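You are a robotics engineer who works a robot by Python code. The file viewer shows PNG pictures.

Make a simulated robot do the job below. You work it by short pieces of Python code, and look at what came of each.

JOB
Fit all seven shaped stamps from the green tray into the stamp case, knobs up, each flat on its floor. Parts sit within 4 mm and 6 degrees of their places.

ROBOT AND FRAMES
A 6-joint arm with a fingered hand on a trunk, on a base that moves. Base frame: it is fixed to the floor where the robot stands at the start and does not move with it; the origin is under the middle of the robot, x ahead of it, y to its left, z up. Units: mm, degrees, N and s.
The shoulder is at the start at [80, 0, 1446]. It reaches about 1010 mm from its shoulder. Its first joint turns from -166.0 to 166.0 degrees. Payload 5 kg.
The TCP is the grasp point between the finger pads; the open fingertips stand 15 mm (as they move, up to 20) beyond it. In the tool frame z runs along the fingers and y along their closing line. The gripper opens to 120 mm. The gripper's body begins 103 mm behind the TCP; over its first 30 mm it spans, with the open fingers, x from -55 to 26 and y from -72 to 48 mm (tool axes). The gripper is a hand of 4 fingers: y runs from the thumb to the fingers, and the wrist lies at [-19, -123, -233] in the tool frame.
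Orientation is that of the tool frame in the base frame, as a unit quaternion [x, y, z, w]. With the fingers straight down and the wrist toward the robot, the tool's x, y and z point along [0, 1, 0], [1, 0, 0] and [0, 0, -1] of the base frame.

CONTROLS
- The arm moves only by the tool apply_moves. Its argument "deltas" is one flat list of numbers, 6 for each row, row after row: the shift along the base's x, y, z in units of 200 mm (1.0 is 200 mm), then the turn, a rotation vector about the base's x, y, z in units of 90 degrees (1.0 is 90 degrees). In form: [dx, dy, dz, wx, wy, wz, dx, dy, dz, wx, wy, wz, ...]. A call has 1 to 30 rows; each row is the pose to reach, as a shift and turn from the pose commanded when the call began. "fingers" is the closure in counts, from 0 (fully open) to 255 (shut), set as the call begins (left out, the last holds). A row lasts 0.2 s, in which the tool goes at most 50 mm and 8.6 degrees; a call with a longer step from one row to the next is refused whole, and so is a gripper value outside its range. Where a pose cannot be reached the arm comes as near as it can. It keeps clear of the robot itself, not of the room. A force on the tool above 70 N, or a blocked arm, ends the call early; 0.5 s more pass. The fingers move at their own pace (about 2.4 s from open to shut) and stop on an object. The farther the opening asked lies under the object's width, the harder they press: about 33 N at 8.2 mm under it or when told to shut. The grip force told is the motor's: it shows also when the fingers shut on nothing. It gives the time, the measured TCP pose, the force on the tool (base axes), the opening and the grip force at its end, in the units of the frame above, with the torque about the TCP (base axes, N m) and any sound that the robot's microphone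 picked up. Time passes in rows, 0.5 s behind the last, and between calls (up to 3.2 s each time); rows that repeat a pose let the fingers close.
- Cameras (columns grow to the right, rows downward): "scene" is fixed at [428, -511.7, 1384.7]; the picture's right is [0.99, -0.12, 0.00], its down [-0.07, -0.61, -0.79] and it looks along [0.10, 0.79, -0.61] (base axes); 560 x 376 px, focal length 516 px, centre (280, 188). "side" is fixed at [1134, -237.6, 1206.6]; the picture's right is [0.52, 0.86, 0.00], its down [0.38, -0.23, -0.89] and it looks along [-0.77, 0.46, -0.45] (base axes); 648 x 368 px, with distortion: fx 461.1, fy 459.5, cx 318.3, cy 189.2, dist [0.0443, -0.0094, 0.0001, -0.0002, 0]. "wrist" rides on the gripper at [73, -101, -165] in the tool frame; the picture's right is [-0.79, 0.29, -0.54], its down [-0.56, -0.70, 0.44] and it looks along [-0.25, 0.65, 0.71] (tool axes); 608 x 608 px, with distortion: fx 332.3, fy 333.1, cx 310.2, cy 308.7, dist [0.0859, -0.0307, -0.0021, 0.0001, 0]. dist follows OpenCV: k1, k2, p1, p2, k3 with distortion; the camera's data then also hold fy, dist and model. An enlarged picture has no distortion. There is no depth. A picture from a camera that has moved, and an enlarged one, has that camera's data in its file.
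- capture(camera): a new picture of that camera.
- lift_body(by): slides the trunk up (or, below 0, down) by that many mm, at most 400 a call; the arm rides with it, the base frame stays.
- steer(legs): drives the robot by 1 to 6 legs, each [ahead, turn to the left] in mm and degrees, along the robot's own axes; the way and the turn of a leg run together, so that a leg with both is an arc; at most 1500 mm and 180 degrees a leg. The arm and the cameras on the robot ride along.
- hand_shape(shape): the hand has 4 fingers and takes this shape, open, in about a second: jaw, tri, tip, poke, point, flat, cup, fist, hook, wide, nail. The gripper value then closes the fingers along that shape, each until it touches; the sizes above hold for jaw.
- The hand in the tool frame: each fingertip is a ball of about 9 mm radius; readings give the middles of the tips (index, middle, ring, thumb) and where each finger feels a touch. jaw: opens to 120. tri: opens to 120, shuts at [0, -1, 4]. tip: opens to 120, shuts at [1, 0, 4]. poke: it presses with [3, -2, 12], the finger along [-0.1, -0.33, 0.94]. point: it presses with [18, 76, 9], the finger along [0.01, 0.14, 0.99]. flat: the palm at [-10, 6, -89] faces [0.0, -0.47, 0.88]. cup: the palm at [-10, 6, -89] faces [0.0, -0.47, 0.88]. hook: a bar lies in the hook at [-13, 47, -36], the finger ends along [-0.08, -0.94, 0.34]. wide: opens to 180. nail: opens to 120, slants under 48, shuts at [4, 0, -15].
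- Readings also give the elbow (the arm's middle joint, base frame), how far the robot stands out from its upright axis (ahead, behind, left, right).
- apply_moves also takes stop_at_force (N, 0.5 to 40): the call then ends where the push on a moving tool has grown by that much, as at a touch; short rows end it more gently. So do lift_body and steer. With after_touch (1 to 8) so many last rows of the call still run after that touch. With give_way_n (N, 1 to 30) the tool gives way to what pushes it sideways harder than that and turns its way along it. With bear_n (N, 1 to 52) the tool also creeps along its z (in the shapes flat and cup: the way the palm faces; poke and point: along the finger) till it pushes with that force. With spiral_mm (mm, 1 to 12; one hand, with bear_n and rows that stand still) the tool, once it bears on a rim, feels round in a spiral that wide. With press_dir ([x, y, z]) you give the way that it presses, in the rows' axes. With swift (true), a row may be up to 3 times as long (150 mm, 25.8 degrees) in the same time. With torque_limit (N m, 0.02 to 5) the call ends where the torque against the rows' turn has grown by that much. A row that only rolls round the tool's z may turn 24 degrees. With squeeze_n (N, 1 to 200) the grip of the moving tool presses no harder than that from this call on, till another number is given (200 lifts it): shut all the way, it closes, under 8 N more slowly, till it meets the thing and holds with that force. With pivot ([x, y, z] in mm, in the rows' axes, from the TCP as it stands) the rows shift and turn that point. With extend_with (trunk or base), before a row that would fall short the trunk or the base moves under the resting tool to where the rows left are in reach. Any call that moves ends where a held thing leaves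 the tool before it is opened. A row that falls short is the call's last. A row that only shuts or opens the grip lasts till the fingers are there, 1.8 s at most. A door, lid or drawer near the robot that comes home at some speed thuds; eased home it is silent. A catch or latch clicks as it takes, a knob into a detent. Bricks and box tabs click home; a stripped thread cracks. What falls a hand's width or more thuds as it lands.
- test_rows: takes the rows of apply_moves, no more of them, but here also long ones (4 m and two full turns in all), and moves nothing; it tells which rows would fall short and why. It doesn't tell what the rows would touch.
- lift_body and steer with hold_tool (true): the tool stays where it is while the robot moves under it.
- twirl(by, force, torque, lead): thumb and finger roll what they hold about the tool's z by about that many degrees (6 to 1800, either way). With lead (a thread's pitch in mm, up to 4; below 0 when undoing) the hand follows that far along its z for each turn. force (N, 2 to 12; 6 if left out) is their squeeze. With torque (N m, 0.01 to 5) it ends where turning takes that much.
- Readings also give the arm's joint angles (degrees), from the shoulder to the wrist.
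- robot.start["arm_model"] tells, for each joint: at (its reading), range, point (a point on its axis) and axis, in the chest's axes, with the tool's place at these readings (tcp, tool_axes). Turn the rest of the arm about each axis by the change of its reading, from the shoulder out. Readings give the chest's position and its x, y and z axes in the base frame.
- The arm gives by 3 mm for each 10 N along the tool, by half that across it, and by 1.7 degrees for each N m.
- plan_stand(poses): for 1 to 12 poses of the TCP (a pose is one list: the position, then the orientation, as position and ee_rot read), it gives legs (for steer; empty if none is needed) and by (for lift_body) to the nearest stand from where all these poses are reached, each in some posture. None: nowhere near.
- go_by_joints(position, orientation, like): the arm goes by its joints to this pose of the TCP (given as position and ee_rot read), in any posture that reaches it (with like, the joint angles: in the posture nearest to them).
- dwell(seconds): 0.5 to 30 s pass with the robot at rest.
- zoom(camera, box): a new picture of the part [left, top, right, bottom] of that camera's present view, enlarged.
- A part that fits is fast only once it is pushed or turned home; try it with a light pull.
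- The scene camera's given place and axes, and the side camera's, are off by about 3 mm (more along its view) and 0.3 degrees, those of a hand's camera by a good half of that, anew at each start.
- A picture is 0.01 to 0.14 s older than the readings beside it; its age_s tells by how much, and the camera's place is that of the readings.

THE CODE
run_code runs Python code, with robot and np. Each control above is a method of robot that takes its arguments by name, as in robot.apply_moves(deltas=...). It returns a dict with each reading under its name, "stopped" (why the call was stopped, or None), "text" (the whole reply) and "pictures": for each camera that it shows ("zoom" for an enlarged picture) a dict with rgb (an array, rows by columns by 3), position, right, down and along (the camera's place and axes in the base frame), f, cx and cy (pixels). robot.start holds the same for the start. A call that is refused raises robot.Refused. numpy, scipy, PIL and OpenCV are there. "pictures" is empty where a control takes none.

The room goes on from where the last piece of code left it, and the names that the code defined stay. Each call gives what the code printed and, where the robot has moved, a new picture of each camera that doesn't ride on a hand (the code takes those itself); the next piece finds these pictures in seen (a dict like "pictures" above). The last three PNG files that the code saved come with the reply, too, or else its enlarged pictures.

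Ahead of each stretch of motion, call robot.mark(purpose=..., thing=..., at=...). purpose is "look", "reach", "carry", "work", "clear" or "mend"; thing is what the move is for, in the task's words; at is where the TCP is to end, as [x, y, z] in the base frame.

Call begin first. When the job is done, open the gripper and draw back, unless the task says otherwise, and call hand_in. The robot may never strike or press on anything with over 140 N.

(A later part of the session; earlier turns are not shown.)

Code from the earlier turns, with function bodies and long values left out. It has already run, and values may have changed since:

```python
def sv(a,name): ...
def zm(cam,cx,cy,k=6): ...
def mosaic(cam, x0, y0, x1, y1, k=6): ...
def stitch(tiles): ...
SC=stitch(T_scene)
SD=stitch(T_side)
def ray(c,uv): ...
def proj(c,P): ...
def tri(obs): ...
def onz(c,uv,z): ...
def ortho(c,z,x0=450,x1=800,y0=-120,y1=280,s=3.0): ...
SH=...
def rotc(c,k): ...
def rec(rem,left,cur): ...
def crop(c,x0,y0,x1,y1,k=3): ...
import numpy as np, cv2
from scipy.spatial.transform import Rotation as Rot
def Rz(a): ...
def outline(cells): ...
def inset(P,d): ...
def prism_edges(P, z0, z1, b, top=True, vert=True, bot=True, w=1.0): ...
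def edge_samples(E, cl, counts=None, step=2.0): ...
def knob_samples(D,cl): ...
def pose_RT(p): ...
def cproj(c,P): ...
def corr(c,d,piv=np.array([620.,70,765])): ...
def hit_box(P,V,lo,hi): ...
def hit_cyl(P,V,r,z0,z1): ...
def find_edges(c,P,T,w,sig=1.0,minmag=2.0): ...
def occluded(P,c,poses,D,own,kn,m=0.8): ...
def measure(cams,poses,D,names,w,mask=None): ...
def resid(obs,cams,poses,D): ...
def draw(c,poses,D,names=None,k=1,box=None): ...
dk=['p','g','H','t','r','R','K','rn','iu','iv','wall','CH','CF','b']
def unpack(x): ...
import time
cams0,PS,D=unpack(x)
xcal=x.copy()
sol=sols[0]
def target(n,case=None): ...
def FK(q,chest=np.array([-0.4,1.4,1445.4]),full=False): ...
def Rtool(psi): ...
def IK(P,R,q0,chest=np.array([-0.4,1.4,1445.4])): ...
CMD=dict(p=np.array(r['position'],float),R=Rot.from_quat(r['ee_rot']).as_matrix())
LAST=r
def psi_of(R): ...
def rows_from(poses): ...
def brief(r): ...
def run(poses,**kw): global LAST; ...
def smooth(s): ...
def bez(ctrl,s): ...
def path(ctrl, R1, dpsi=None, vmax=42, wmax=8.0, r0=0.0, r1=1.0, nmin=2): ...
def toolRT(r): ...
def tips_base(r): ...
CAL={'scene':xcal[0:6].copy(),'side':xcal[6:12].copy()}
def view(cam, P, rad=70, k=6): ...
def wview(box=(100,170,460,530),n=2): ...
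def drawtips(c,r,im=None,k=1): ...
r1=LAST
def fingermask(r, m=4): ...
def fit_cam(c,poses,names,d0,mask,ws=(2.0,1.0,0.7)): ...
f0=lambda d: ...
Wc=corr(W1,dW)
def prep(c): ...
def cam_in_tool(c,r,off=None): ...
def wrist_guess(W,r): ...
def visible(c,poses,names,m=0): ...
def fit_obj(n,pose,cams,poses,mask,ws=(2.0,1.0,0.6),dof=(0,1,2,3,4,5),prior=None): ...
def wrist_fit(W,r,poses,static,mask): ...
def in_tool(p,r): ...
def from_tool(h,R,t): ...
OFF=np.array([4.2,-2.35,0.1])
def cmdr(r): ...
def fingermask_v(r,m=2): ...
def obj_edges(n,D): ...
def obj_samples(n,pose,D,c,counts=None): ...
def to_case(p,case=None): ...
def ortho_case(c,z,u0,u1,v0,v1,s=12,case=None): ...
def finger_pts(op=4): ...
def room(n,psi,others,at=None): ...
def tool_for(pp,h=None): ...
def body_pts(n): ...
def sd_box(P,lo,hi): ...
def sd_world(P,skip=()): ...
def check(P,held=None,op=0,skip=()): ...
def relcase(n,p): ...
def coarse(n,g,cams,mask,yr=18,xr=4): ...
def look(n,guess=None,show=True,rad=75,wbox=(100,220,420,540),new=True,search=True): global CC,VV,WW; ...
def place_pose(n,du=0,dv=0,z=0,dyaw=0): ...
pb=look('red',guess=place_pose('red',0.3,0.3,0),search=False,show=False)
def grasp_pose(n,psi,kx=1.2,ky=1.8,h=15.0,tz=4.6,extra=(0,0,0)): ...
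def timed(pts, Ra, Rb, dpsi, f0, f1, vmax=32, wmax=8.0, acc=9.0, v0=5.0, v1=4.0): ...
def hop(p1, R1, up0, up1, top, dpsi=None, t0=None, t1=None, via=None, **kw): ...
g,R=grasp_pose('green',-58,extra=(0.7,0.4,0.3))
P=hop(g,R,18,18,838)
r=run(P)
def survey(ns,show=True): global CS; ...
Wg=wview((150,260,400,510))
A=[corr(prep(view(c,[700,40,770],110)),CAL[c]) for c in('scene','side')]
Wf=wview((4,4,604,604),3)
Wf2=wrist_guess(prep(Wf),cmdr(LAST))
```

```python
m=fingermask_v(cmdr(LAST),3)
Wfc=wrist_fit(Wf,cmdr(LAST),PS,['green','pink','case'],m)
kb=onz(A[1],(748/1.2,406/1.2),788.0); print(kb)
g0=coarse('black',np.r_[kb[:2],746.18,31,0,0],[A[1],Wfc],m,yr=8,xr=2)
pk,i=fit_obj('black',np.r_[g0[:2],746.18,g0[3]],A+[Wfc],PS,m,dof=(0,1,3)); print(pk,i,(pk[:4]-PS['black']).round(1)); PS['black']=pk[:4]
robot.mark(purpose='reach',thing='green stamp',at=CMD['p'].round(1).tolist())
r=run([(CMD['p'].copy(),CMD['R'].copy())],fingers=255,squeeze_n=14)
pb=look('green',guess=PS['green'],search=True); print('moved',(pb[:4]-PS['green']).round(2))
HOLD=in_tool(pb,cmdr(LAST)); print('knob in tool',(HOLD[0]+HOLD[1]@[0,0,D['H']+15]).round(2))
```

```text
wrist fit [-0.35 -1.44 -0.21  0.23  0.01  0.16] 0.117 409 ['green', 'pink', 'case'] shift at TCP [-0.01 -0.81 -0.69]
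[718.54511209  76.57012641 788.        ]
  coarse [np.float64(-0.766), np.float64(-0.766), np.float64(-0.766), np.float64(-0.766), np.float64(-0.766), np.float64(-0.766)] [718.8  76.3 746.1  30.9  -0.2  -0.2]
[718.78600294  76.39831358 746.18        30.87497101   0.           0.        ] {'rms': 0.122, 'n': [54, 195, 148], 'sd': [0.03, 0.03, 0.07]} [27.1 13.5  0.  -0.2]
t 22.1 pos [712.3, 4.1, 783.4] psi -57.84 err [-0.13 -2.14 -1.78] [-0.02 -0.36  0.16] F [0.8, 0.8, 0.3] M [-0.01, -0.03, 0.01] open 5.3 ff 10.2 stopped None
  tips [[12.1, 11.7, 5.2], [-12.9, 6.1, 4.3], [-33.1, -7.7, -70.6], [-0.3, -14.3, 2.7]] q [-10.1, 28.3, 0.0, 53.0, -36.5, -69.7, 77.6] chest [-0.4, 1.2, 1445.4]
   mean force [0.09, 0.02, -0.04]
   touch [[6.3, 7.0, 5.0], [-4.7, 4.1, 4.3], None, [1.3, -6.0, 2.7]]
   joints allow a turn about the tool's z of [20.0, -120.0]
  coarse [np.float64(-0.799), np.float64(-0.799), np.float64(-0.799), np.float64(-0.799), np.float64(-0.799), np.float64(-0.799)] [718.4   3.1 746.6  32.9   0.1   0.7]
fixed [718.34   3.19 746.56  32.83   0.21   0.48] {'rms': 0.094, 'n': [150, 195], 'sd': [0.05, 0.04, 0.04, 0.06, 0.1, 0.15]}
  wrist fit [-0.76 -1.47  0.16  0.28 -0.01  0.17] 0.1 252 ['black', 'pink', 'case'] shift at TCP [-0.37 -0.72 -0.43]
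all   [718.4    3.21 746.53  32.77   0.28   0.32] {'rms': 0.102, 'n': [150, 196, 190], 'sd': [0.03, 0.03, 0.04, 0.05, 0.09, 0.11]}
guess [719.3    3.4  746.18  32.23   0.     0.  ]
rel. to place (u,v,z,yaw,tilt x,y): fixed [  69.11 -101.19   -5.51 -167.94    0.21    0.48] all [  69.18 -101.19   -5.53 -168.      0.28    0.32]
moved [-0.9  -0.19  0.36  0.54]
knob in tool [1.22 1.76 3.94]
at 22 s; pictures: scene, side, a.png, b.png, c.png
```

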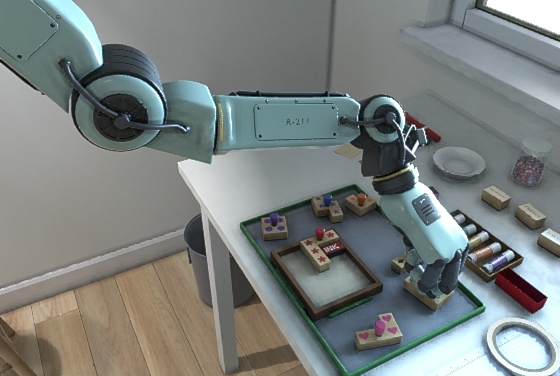

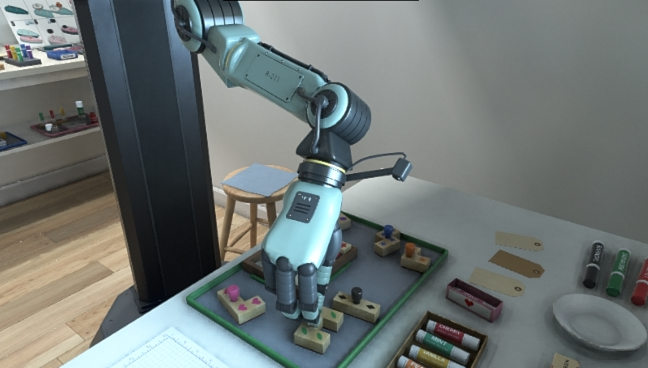

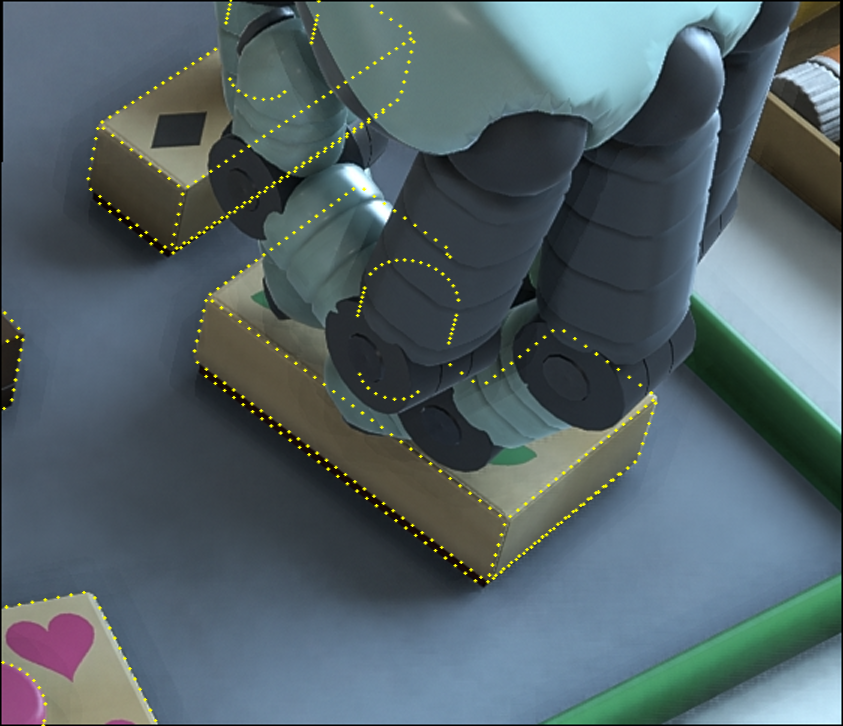

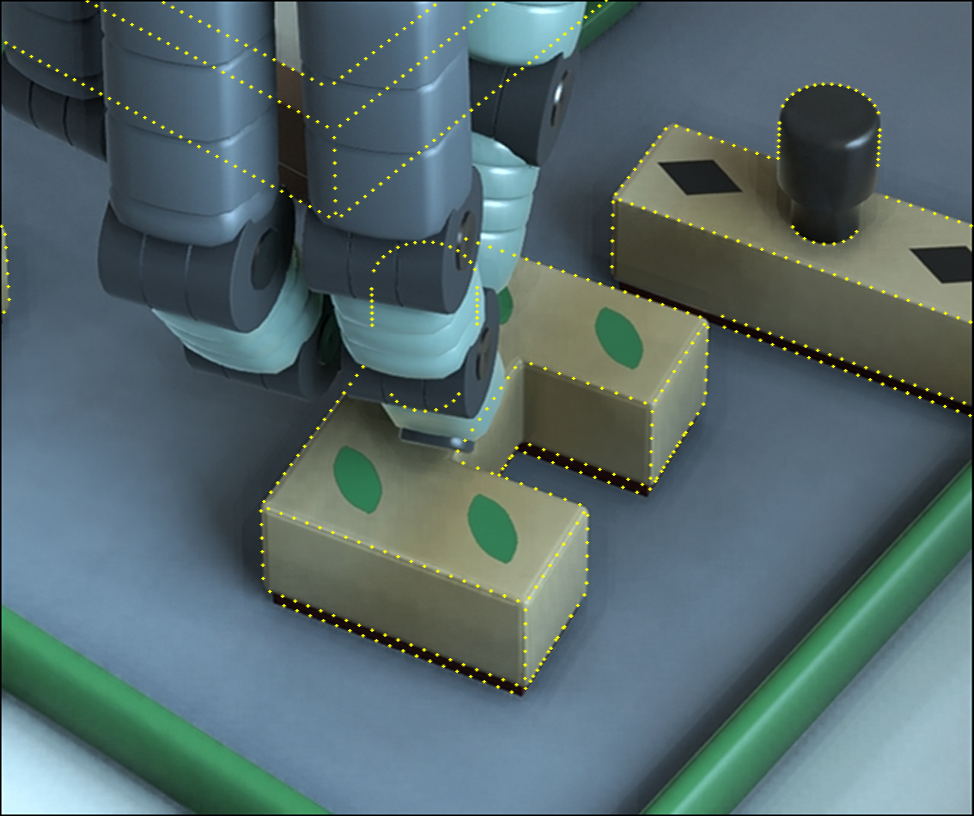

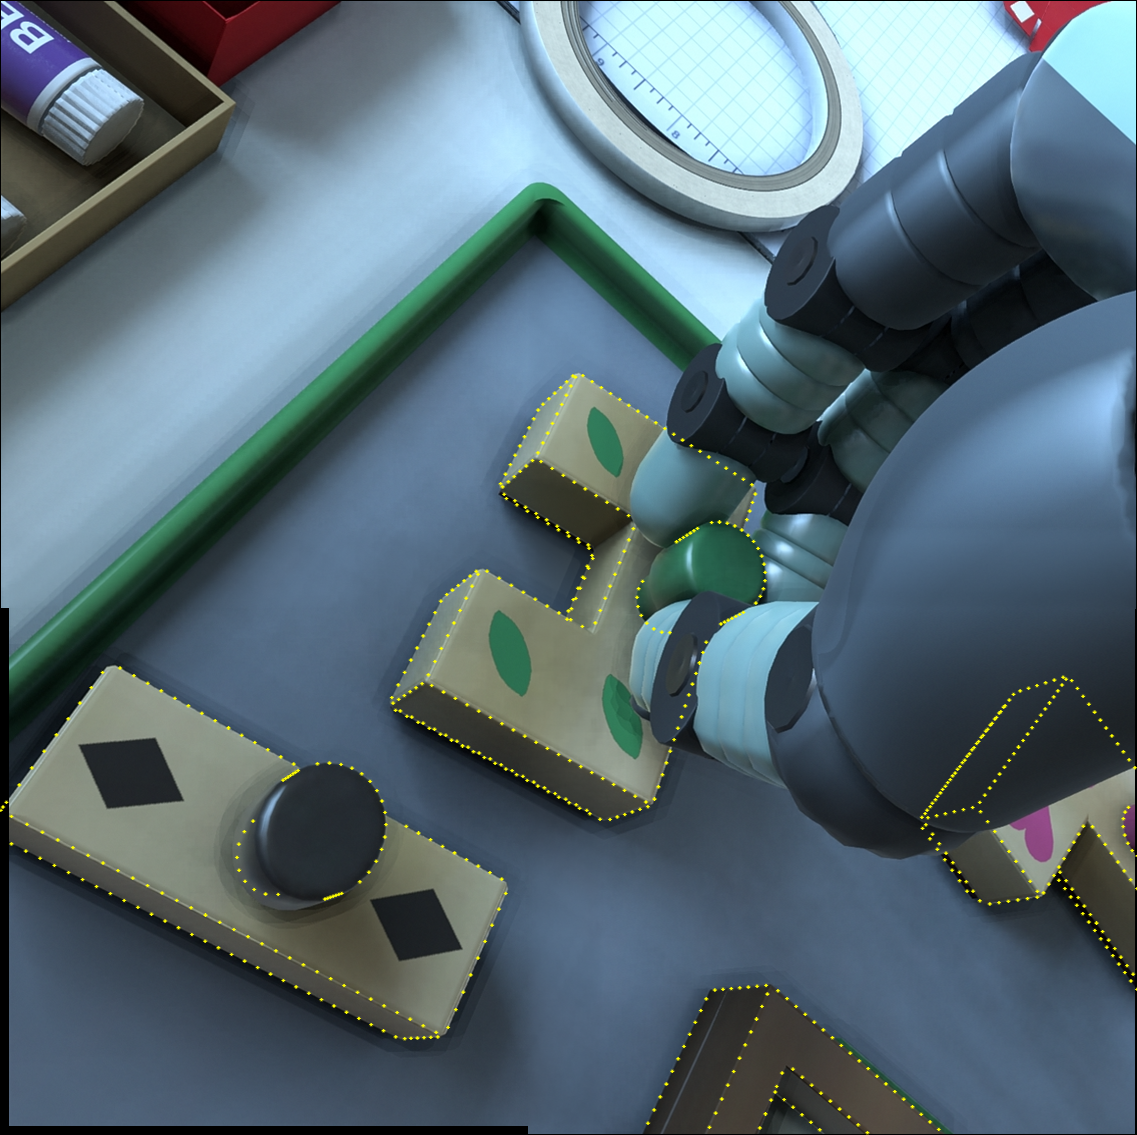

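```python
def carry(n,dpsi_hint,z=26.5,du=0,dv=0,dyaw=0,top=858,up0=16,up1=6,go=True,via=None,t0=None,t1=None):
    p,R=tool_for(place_pose(n,du,dv,z,dyaw)); d=psi_of(R)-psi_of(CMD['R']); d+=360*round((dpsi_hint-d)/360)
    P=hop(p,R,up0,up1,top,dpsi=d,vmax=26,wmax=8.2,acc=7,via=via,t0=t0,t1=t1); print(len(P),'rows; psi',round(psi_of(R),1),'turn',round(d,1),'apex',max(a[0][2] for a in P).round(0)); check(P,n)
    return P
P=carry('green',168,du=0.3,dv=0,dyaw=-2)
```

```text
23 rows; psi 108.0 turn 166.0 apex 847.0
clear bla:18 bla:16 bla:14 bla:15 bla:19 bla:22 bla:24 bla:21 bla:17 bla:17 bla:18 bla:23 bla:28 bla:30 bla:31 bla:35 bla:42 cas:41 red:36 red:29 red:24 red:14 red:7
every row is in reach
at 22 s; pictures: scene, side
```

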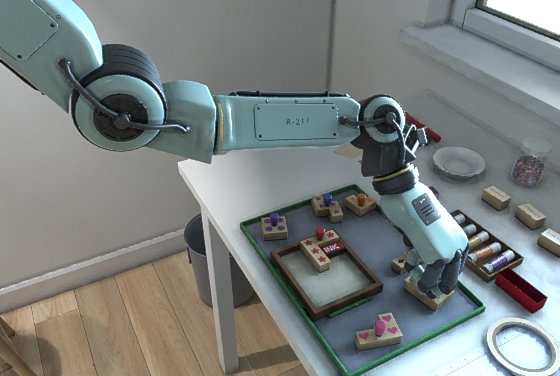

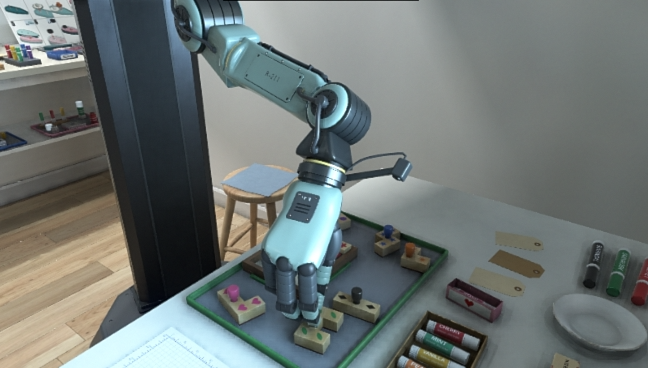

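```python
robot.mark(purpose='carry',thing='green stamp',at=tool_for(target('green'))[0].round(1).tolist())
r=run(P)
pb=look('green')
```

```text
t 27.2 pos [614.2, 73.5, 816.3] psi 107.95 err [-1.44 -0.93 -0.9 ] [ 0.08 -0.06 -0.06] F [0.3, -0.2, -0.7] M [0.0, -0.01, 0.01] open 3.1 ff 10.4 stopped None
  tips [[12.1, 11.7, 5.2], [-11.8, 5.9, 4.7], [-32.8, -4.1, -78.3], [-0.4, -13.4, 2.9]] q [3.8, 34.2, 0.0, 48.4, 34.7, -96.9, -111.8] chest [-0.6, 1.1, 1445.4]
   touch [[7.9, 7.8, 5.0], [-5.0, 4.6, 5.7], None, [2.1, -5.5, 4.5]]
   joints allow a turn about the tool's z of [240.0, -20.0]
  coarse [np.float64(-0.756), np.float64(-0.756), np.float64(-0.756), np.float64(-0.756), np.float64(-0.756), np.float64(-0.756)] [ 617.3   71.   778.7 -160.3   -3.    -2.7]
fixed [ 617.41   71.    778.71 -160.44   -2.99   -2.91] {'rms': 0.123, 'n': [207, 165], 'sd': [0.06, 0.07, 0.06, 0.11, 0.11, 0.17]}
  wrist fit [-2.72 -0.15  0.24 -0.23 -0.37 -0.13] 0.124 927 ['purple', 'blue', 'orange', 'red', 'black', 'case'] shift at TCP [-1.42 -0.89  0.02]
all   [ 617.12   70.91  778.59 -159.88   -3.27   -2.54] {'rms': 0.134, 'n': [202, 167, 194], 'sd': [0.07, 0.05, 0.06, 0.11, 0.12, 0.17]}
guess [ 618.12   73.41  778.57 -161.23    0.      0.  ]
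rel. to place (u,v,z,yaw,tilt x,y): fixed [-1.22 -2.   26.64 -1.21 -2.99 -2.91] all [-1.53 -1.98 26.52 -0.65 -3.27 -2.54]
at 27 s; pictures: scene, side, a.png, b.png, c.png
```

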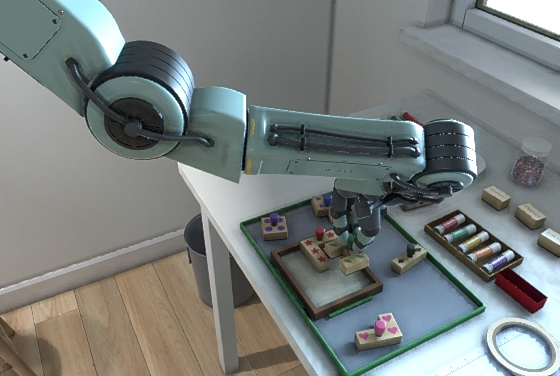

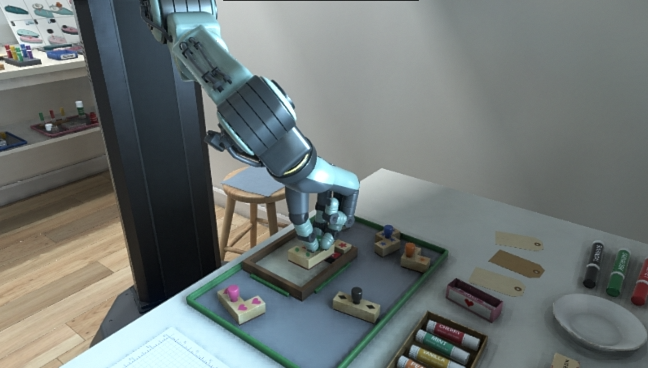

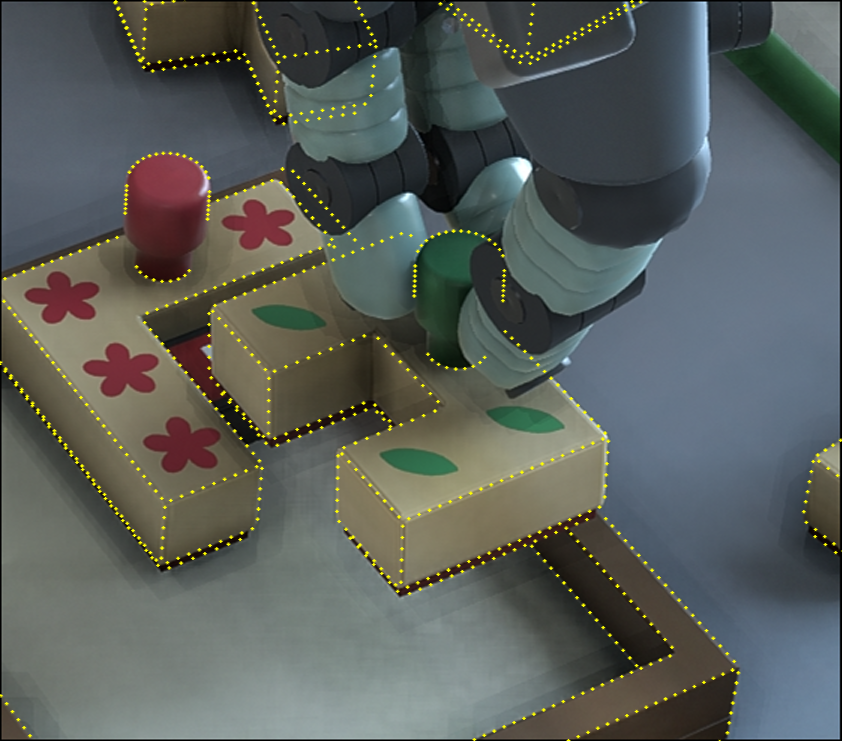

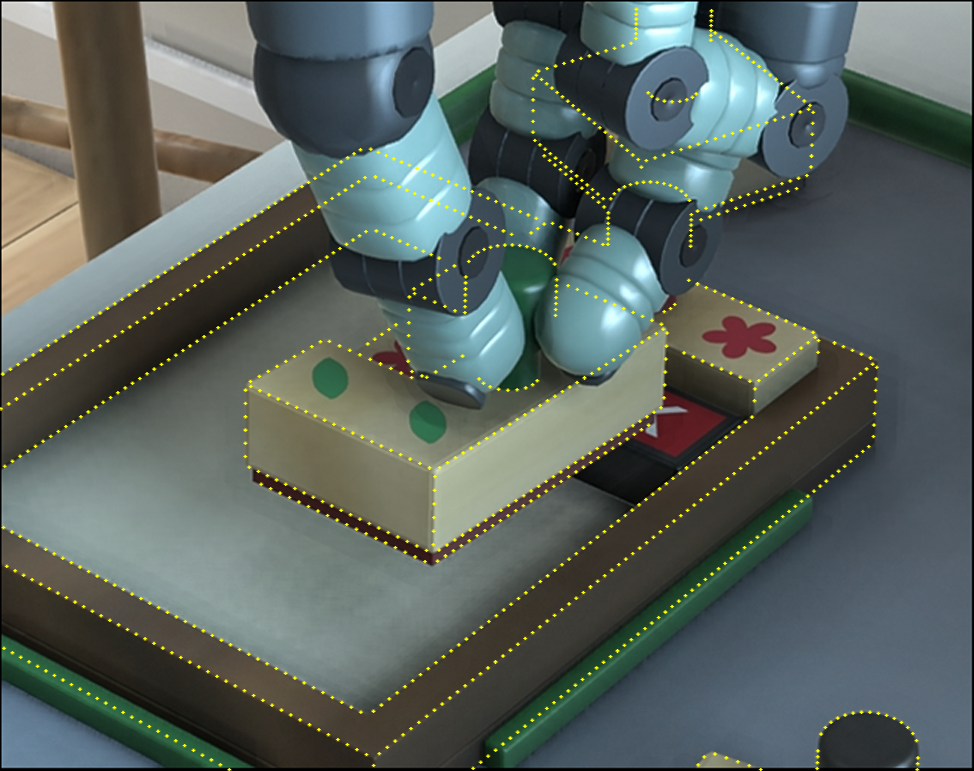

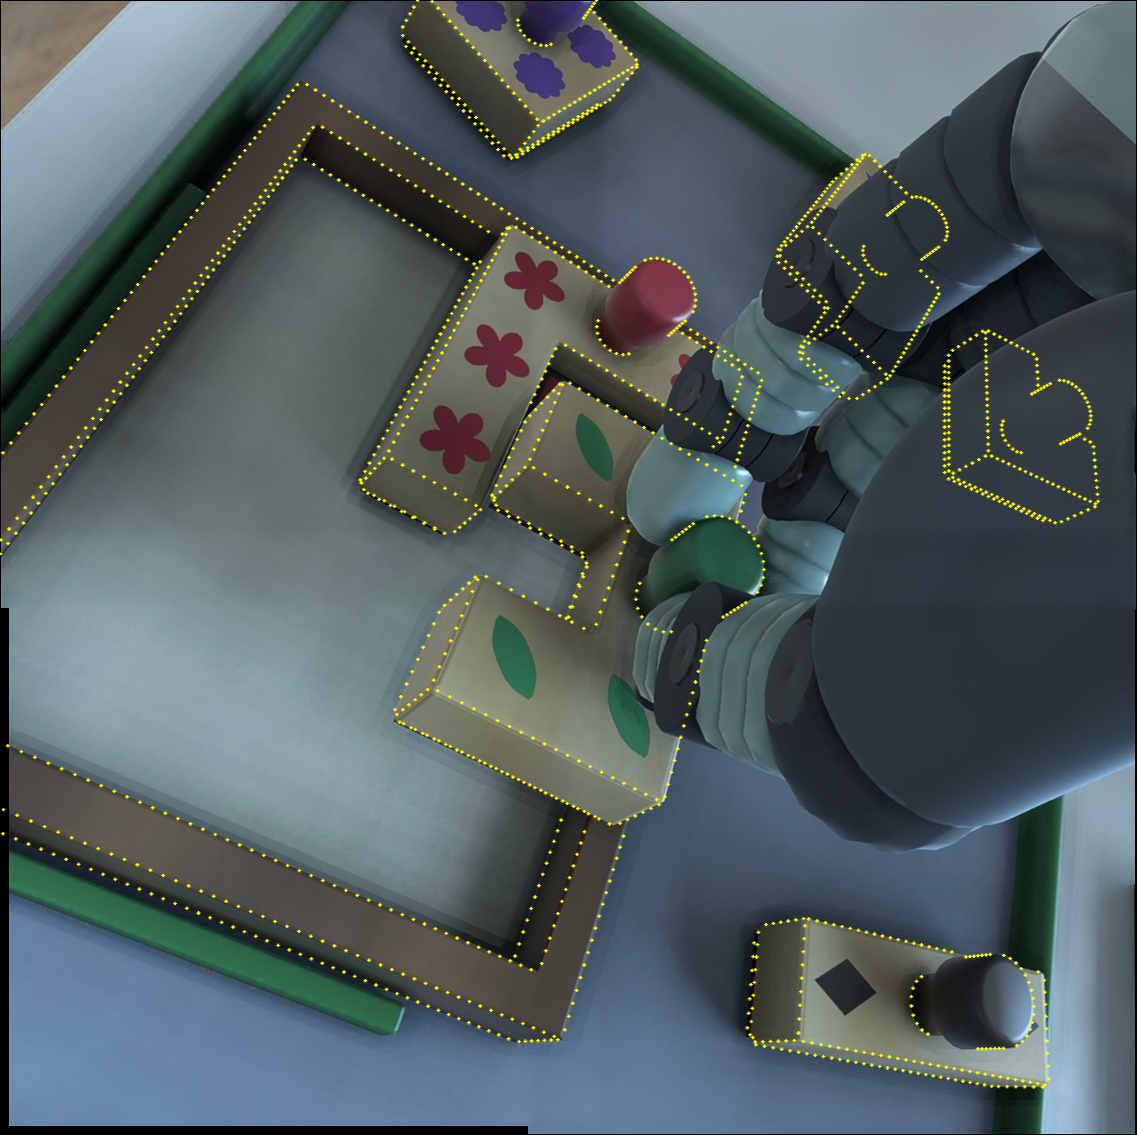

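```python
def bundle(shots,poses,camd,dims,ws=(0.9,0.6),verbose=True):
    # shots: (raw cam, camkey, {name:posekey}, mask, scene names) ; poses: key->(vec6, free idx) ; camd: key->(vec6, prior or None, free)
    global D
    D=dict(D); pv={k:np.r_[v[0],0,0][:6].astype(float) for k,v in poses.items()}; cv={k:np.array(v[0],float) for k,v in camd.items()}
    for w in ws:
        O=[]
        for c,ck,mp,mask in shots:
            cc=corr(prep(c),cv[ck]); ps={n:pv[k] for n,k in mp.items()}
            for o in measure([cc],ps,D,visible(cc,ps,list(ps)),w,mask):
                if len(o['idx'])<4: continue
                n=o['n']; R,t=pose_RT(ps[n]); loc=lambda DD:(obj_samples(n,ps[n],DD,cc,o['cn'])[0][o['idx']]-t)@R
                o['L']=loc(D); o['dL']=np.array([(loc(dict(D,**{k:D[k]+0.01}))-o['L'])/0.01 for k in dims]).reshape(len(dims),len(o['idx']),3)
                o['c']={k:c[k] for k in('position','right','down','along','f','cx','cy')}; o['ck']=ck; o['pk']=mp[n]; O.append(o)
        ix={}; N=len(dims)
        for k,v in poses.items(): ix['p',k]=np.arange(N,N+len(v[1])); N+=len(v[1])
        for k,v in camd.items():
            if v[2]: ix['c',k]=np.arange(N,N+6); N+=6
        dd=np.zeros(len(dims))
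        def ro(o,dd,p,cd):
            R,t=pose_RT(p); L=o['L']+np.tensordot(dd,o['dL'],1); return ((cproj(corr(o['c'],cd),L@R.T+t)-o['q'])*o['nn']).sum(1)*o['w']*o['s']
        for it in range(6):
            Hs=np.eye(N)*1e-4; g=np.zeros(N); allr=[]
            for o in O:
                p,cd=pv[o['pk']],cv[o['ck']]; r0=ro(o,dd,p,cd); J=[];I=[]; e=1e-3
                for j in range(len(dims)): J.append((ro(o,dd+e*np.eye(len(dims))[j],p,cd)-r0)/e); I.append(j)
                for j,f in enumerate(poses[o['pk']][1]): J.append((ro(o,dd,p+e*np.eye(6)[f],cd)-r0)/e); I.append(ix['p',o['pk']][j])
                if camd[o['ck']][2]:
                    for j in range(6): J.append((ro(o,dd,p,cd+e*np.eye(6)[j])-r0)/e); I.append(ix['c',o['ck']][j])
                allr.append(r0)
                if not I: continue
                J=np.array(J).T; wt=1/(1+(r0/0.2)**2); Hs[np.ix_(I,I)]+=J.T@(J*wt[:,None]); g[I]+=J.T@(wt*r0)
            for k,v in camd.items():
                if v[2] and v[1] is not None: i=ix['c',k]; pw=(0.15/np.array(v[1]))**2; Hs[i,i]+=pw; g[i]+=pw*(cv[k]-v[0])
            st=-np.linalg.solve(Hs,g); dd+=st[:len(dims)]
            for k,v in poses.items(): pv[k][list(v[1])]+=st[ix['p',k]]
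            for k,v in camd.items():
                if v[2]: cv[k]+=st[ix['c',k]]
        for k,v in zip(dims,dd): D[k]+=v
        if verbose: a=np.concatenate(allr); print('w',w,'n',len(a),'rms',np.sqrt(np.mean(a**2)).round(3),'med',np.median(abs(a)).round(3))
    return pv,cv
_,PS0,D0=unpack(xcal); Dold=dict(D)
F3=(0,1,3);F4=(0,1,2,3);F6=tuple(range(6))
poses={n+'0':(PS0[n],F3) for n in PS0}; poses['case0']=(PS0['case'],())
poses.update(case1=(PS['case'],F3),red1=(PS['red'],F4),black1=(PS['black'],F3),green1=(pb,F6))
m0={n:n+'0' for n in PS0}; m1=dict(m0,case='case1',red='red1',black='black1',green='green1')
mk=fingermask_v(cmdr(LAST),3); Wn={k:v for k,v in CC[2].items()}
shots=[(SC,'scene',m0,None),(SD,'side',m0,None),(Wc,'w1',m0,fingermask(r1)),(VV[0],'scene',m1,mk),(VV[1],'side',m1,mk),(Wn,'wn',m1,mk)]
pr=[1,1,1,.05,.05,.05]
camd={'scene':(CAL['scene'],pr,True),'side':(CAL['side'],pr,True),'w1':(np.zeros(6),None,True),'wn':(np.zeros(6),None,True)}
t0=time.time(); pv,cv=bundle(shots,poses,camd,dk,ws=(1.0,0.7,0.6)); print(time.time()-t0)
print({k:round(float(D[k]),2) for k in dk}); print({k:v.round(2) for k,v in cv.items()})
for k in pv: print(k,pv[k].round(2),(pv[k]-np.r_[poses[k][0],0,0][:6]).round(2))
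```

```text
w 1.0 n 8036 rms 0.156 med 0.056
w 0.7 n 8064 rms 0.124 med 0.053
w 0.6 n 8048 rms 0.117 med 0.052
15.54797101020813
{'p': 21.91, 'g': 0.68, 'H': 19.74, 't': 3.47, 'r': 1.31, 'R': 7.82, 'K': 21.97, 'rn': 5.37, 'iu': 110.76, 'iv': 132.33, 'wall': 7.93, 'CH': 18.74, 'CF': 5.95, 'b': 0.91}
{'scene': array([-0.34,  0.37,  0.44,  0.01, -0.07,  0.03]), 'side': array([ 0.17, -0.23, -0.56,  0.08, -0.02, -0.02]), 'w1': array([ 0.52, -0.7 , -0.78,  0.23,  0.06,  0.04]), 'wn': array([ 0.01,  0.05, -0.07,  0.  , -0.01,  0.02])}
purple0 [501.51 181.   746.18  -0.02   0.     0.  ] [ 0.08  0.02  0.   -0.03  0.    0.  ]
blue0 [606.38 223.63 746.18   5.59   0.     0.  ] [ 0.06 -0.02  0.   -0.05  0.    0.  ]
orange0 [669.9  217.51 746.18  30.67   0.     0.  ] [ 0.05  0.02  0.   -0.    0.    0.  ]
red0 [658.57 129.67 746.18  23.3    0.     0.  ] [ 0.06  0.02  0.   -0.05  0.    0.  ]
black0 [691.77  62.78 746.18  31.07   0.     0.  ] [ 0.05 -0.08  0.    0.02  0.    0.  ]
green0 [719.28   3.42 746.18  32.2    0.     0.  ] [-0.03  0.02  0.   -0.03  0.    0.  ]
pink0 [624.52 -71.25 746.18   5.9    0.     0.  ] [-0.06 -0.06  0.    0.01  0.    0.  ]
case0 [572.47  67.11 746.18  21.13   0.     0.  ] [0. 0. 0. 0. 0. 0.]
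case1 [572.87  68.01 746.18  20.8    0.     0.  ] [0.07 0.03 0.   0.03 0.   0.  ]
red1 [574.28 128.25 752.01 290.8    0.     0.  ] [-0.03  0.03 -0.06  0.04  0.    0.  ]
black1 [718.79  76.51 746.18  30.9    0.     0.  ] [0.   0.11 0.   0.03 0.   0.  ]
green1 [ 617.1    70.97  778.58 -159.87   -3.26   -2.61] [-0.02  0.05 -0.01  0.01  0.01 -0.07]
at 27 s; pictures: none, as the robot has not moved
```

```python
CAL['scene']=cv['scene']; CAL['side']=cv['side']
for n in PS0: PS[n]=pv[m1[n]][:4].copy() if n!='green' else PS['green']
pb=pv['green1']
def target(n,case=None):
    case=PS['case'] if case is None else case
    k,kn=sol[n][1],sol[n][2]
    p=np.array(case[:3])+Rz(case[3])@np.array([(kn[0]-2)*D['p'],(kn[1]-2.5)*D['p'],D['CF']])
    return np.r_[p,case[3]+90*k]
print('red',relcase('red',PS['red']),'green',relcase('green',pb))
HOLD=in_tool(pb,cmdr(LAST))
def seq(n,L): return [tool_for(place_pose(n,*a)) for a in L]
def mid(a,b,s): return (a[0]*(1-s)+b[0]*s,Rot.from_rotvec(Rot.from_matrix(b[1]@a[1].T).as_rotvec()*s).as_matrix()@a[1])
P=seq('green',[(1.6,-1.2,24.5),(1.6,-1.2,20),(1.6,-1.2,15.3)])
r=run(P,stop_at_force=4)
pb=look('green')
```

```text
red [ 0.8   1.03 -0.12  0.    0.    0.  ] green [-1.43 -1.98 26.45 -0.67 -3.26 -2.61]
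t 28.2 pos [619.0, 74.7, 805.0] psi 108.81 err [-0.98  0.61 -0.88] [-0.15  0.32  0.23] F [-0.2, 0.2, 0.3] M [-0.03, 0.01, 0.03] open 3.6 ff 10.1 stopped None
  tips [[12.1, 11.7, 5.2], [-11.9, 5.1, 4.3], [-32.8, -4.1, -78.3], [-0.4, -13.4, 2.9]] q [4.7, 41.5, 0.0, 31.0, 36.6, -92.7, -117.9] chest [-0.6, 1.3, 1445.4]
   touch [[6.7, 7.9, 5.0], [-5.3, 4.2, 5.0], None, [1.2, -6.1, 3.7]]
   joints allow a turn about the tool's z of [230.0, 0.0]
  coarse [np.float64(-0.781), np.float64(-0.781), np.float64(-0.781), np.float64(-0.781), np.float64(-0.781), np.float64(-0.78)] [ 619.7   73.9  767.7 -159.9    0.3    0.1]
fixed [ 619.71   73.76  767.63 -159.88    0.19    0.15] {'rms': 0.094, 'n': [203, 162], 'sd': [0.05, 0.05, 0.04, 0.07, 0.09, 0.15]}
  wrist fit [-1.04  0.92 -0.87 -0.14 -0.19  0.25] 0.178 734 ['purple', 'blue', 'orange', 'red', 'black', 'case'] shift at TCP [-1.08  0.67 -1.08]
all   [ 620.03   73.64  767.85 -160.05    0.36   -0.12] {'rms': 0.167, 'n': [209, 162, 194], 'sd': [0.08, 0.07, 0.08, 0.13, 0.16, 0.23]}
guess [ 619.65   72.77  767.43 -159.2    -0.      0.  ]
rel. to place (u,v,z,yaw,tilt x,y): fixed [ 2.01 -0.3  15.5  -0.68  0.19  0.15] all [ 2.26 -0.52 15.72 -0.84  0.36 -0.12]
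at 28 s; pictures: scene, side, a.png, b.png, c.png
```

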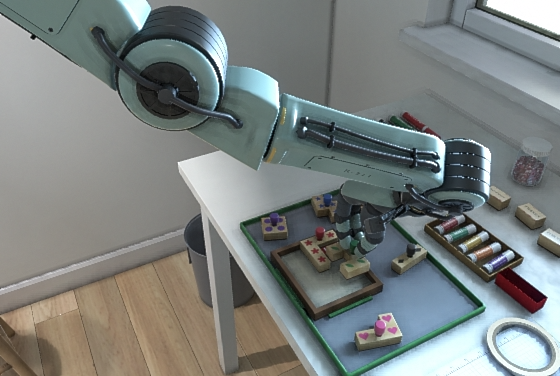

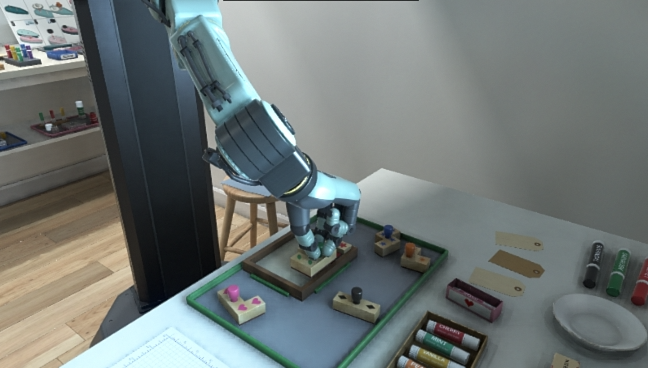

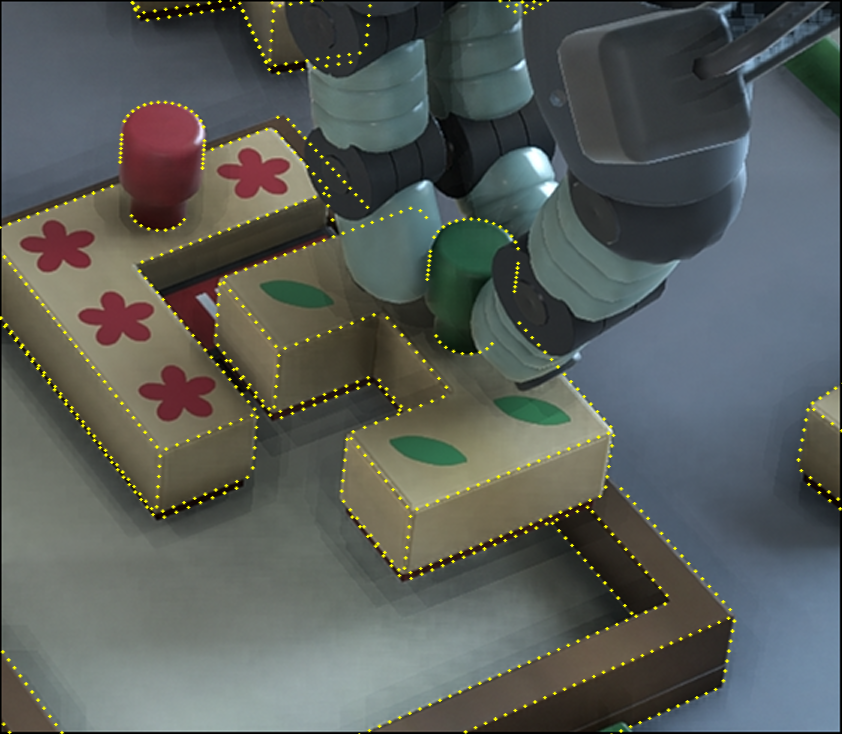

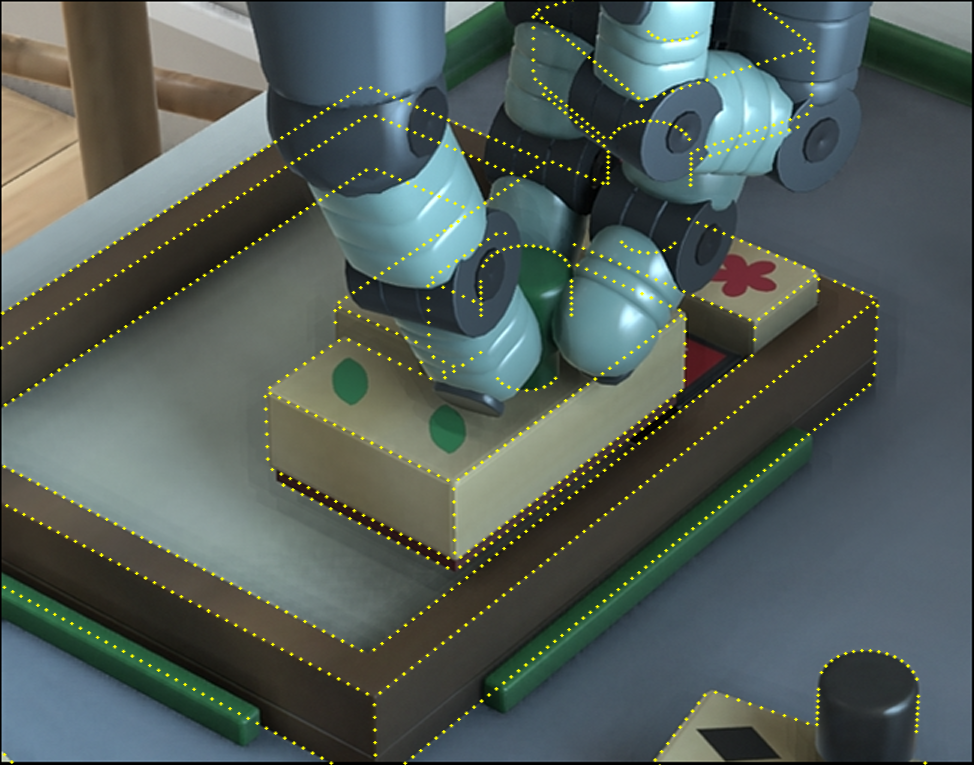

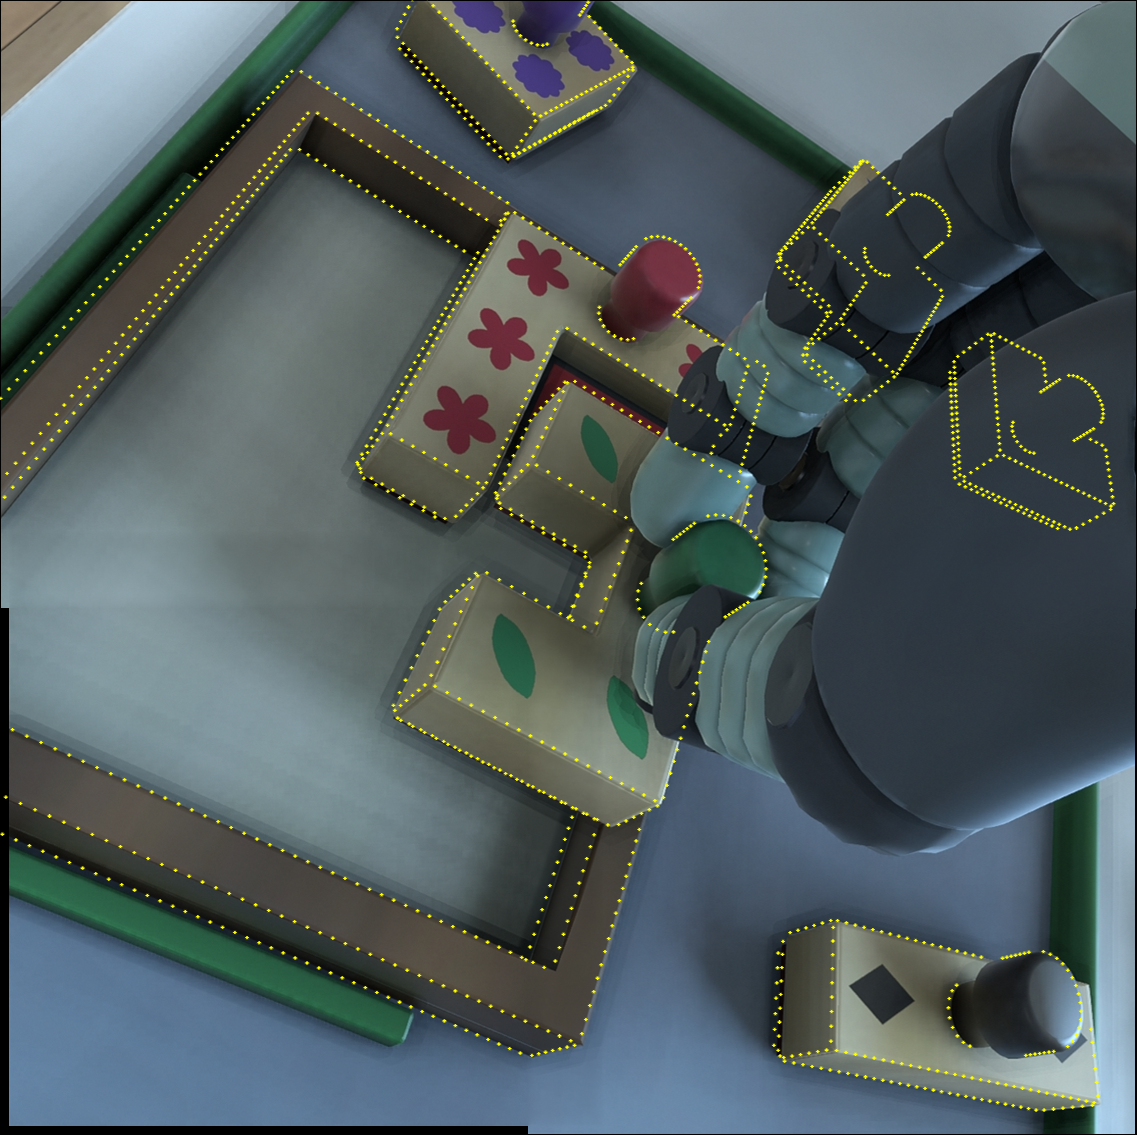

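```python
PLACED=['red']; WD=np.zeros(6)
def look(n,guess=None,show=True,rad=85,wbox=(100,220,420,540),new=True,search=True,free=True,wrist=True,ctr=None):
    global VV,WW,CC,WD
    c=cmdr(LAST); m=fingermask_v(c,3); ps=dict(PS)
    if n:
        g=from_tool(HOLD,CMD['R'],CMD['p']) if guess is None else np.r_[guess,0,0][:6]
        if ctr is None: ctr=g[:3]+pose_RT(g)[0]@np.r_[np.mean(SH[n],0)*22,15]
    if new: VV=[view('scene',ctr,rad),view('side',ctr,rad)]; WW=wview(wbox) if wrist else None
    CC=[corr(prep(v),CAL[v['name']]) for v in VV]
    if n:
        g2=coarse(n,g,CC,m) if search else g
        pa,i=fit_obj(n,g2,CC,PS,m,ws=(1.2,0.8,0.6)); print('  fixed only',relcase(n,pa),i['rms'],i['n']); ps[n]=pa
    mp={k:k for k in ps}; camd={'scene':(CAL['scene'],None,False),'side':(CAL['side'],None,False)}; shots=[(VV[0],'scene',mp,m),(VV[1],'side',mp,m)]
    if wrist:
        Wg=wrist_guess(prep(WW),c); best=None
        for d0 in(np.zeros(6),WD,np.r_[np.array(LAST['position'])-CMD['p'],0,0,0]):
            pv,cv=bundle([(Wg,'w',mp,m)],{k:(ps[k],()) for k in ps},{'w':(d0,[3,3,3,.6,.6,.6],True)},[],ws=(2.5,1.8,1.2,0.8),verbose=False)
            cc=corr(Wg,cv['w']); ob=[o for o in measure([cc],ps,D,visible(cc,ps,list(ps)),0.8,m) if len(o['idx'])]; rr=np.concatenate(resid(ob,[cc],ps,D)); sc=(abs(rr)<0.15).sum()
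            if best is None or sc>best[0]: best=(sc,cv['w'],len(rr))
        camd['w']=(best[1],None,True); shots.append((Wg,'w',mp,m))
    fr={k:(ps[k],F6 if k==n else F3 if free and(k in PLACED or k=='case') else ()) for k in ps}
    pv,cv=bundle(shots,fr,camd,[],ws=(0.9,0.6))
    if wrist:
        WD=cv['w']; CC.append(corr(Wg,WD)); Rr=Rot.from_rotvec(np.radians(WD[3:])).as_matrix(); t=CMD['p']+OFF
        print('  wrist',WD.round(2),'inl',best[0],'/',best[2],'hand off command',(Rr@(t-Wg['position'])+CC[2]['position']-t).round(2))
    if free:
        print('  case moved',(pv['case'][:4]-PS['case'][:4]).round(2))
        for k in PLACED+['case']:
            if k!=n: PS[k]=pv[k][:4].copy()
        print('  placed',{k:relcase(k,PS[k])[[0,1,3]].tolist() for k in PLACED if k!=n})
    ps=dict(PS)
    if n: ps[n]=pv[n]; print(n,'rel. to place (u,v,z,yaw,tilt x,y)',relcase(n,pv[n]),'expected',relcase(n,g))
    if show:
        for cc,nm in zip(CC,'abc'): sv(draw(cc,ps,D,k=1.4 if nm!='c' and cc['rgb'].shape[1]<800 else 1),nm+'.png')
    return pv[n] if n else None
t0=time.time(); pb=look('green',new=False); print(time.time()-t0)
```

```text
coarse [np.float64(-0.784), np.float64(-0.784), np.float64(-0.784), np.float64(-0.784), np.float64(-0.784), np.float64(-0.784)] [ 619.7   73.9  767.7 -159.9    0.3    0. ]
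  fixed only [ 2.01 -0.3  15.5  -0.68  0.19  0.16] 0.095 [198, 159]
w 0.9 n 2347 rms 0.152 med 0.058
w 0.6 n 2324 rms 0.122 med 0.055
  wrist [-0.75  1.73  1.02 -0.56  0.08  0.32] inl 851 / 1085 hand off command [-1.67  0.35 -0.26]
  case moved [-0.04 -0.02  0.   -0.01]
  placed {'red': [0.87, 1.05, 0.0]}
green rel. to place (u,v,z,yaw,tilt x,y) [ 1.86 -0.37 15.4  -0.57 -0.07  0.48] expected [ 1.65 -1.19 15.3   0.01 -0.    0.  ]
14.871553897857666
at 28 s; pictures: a.png, b.png, c.png
```

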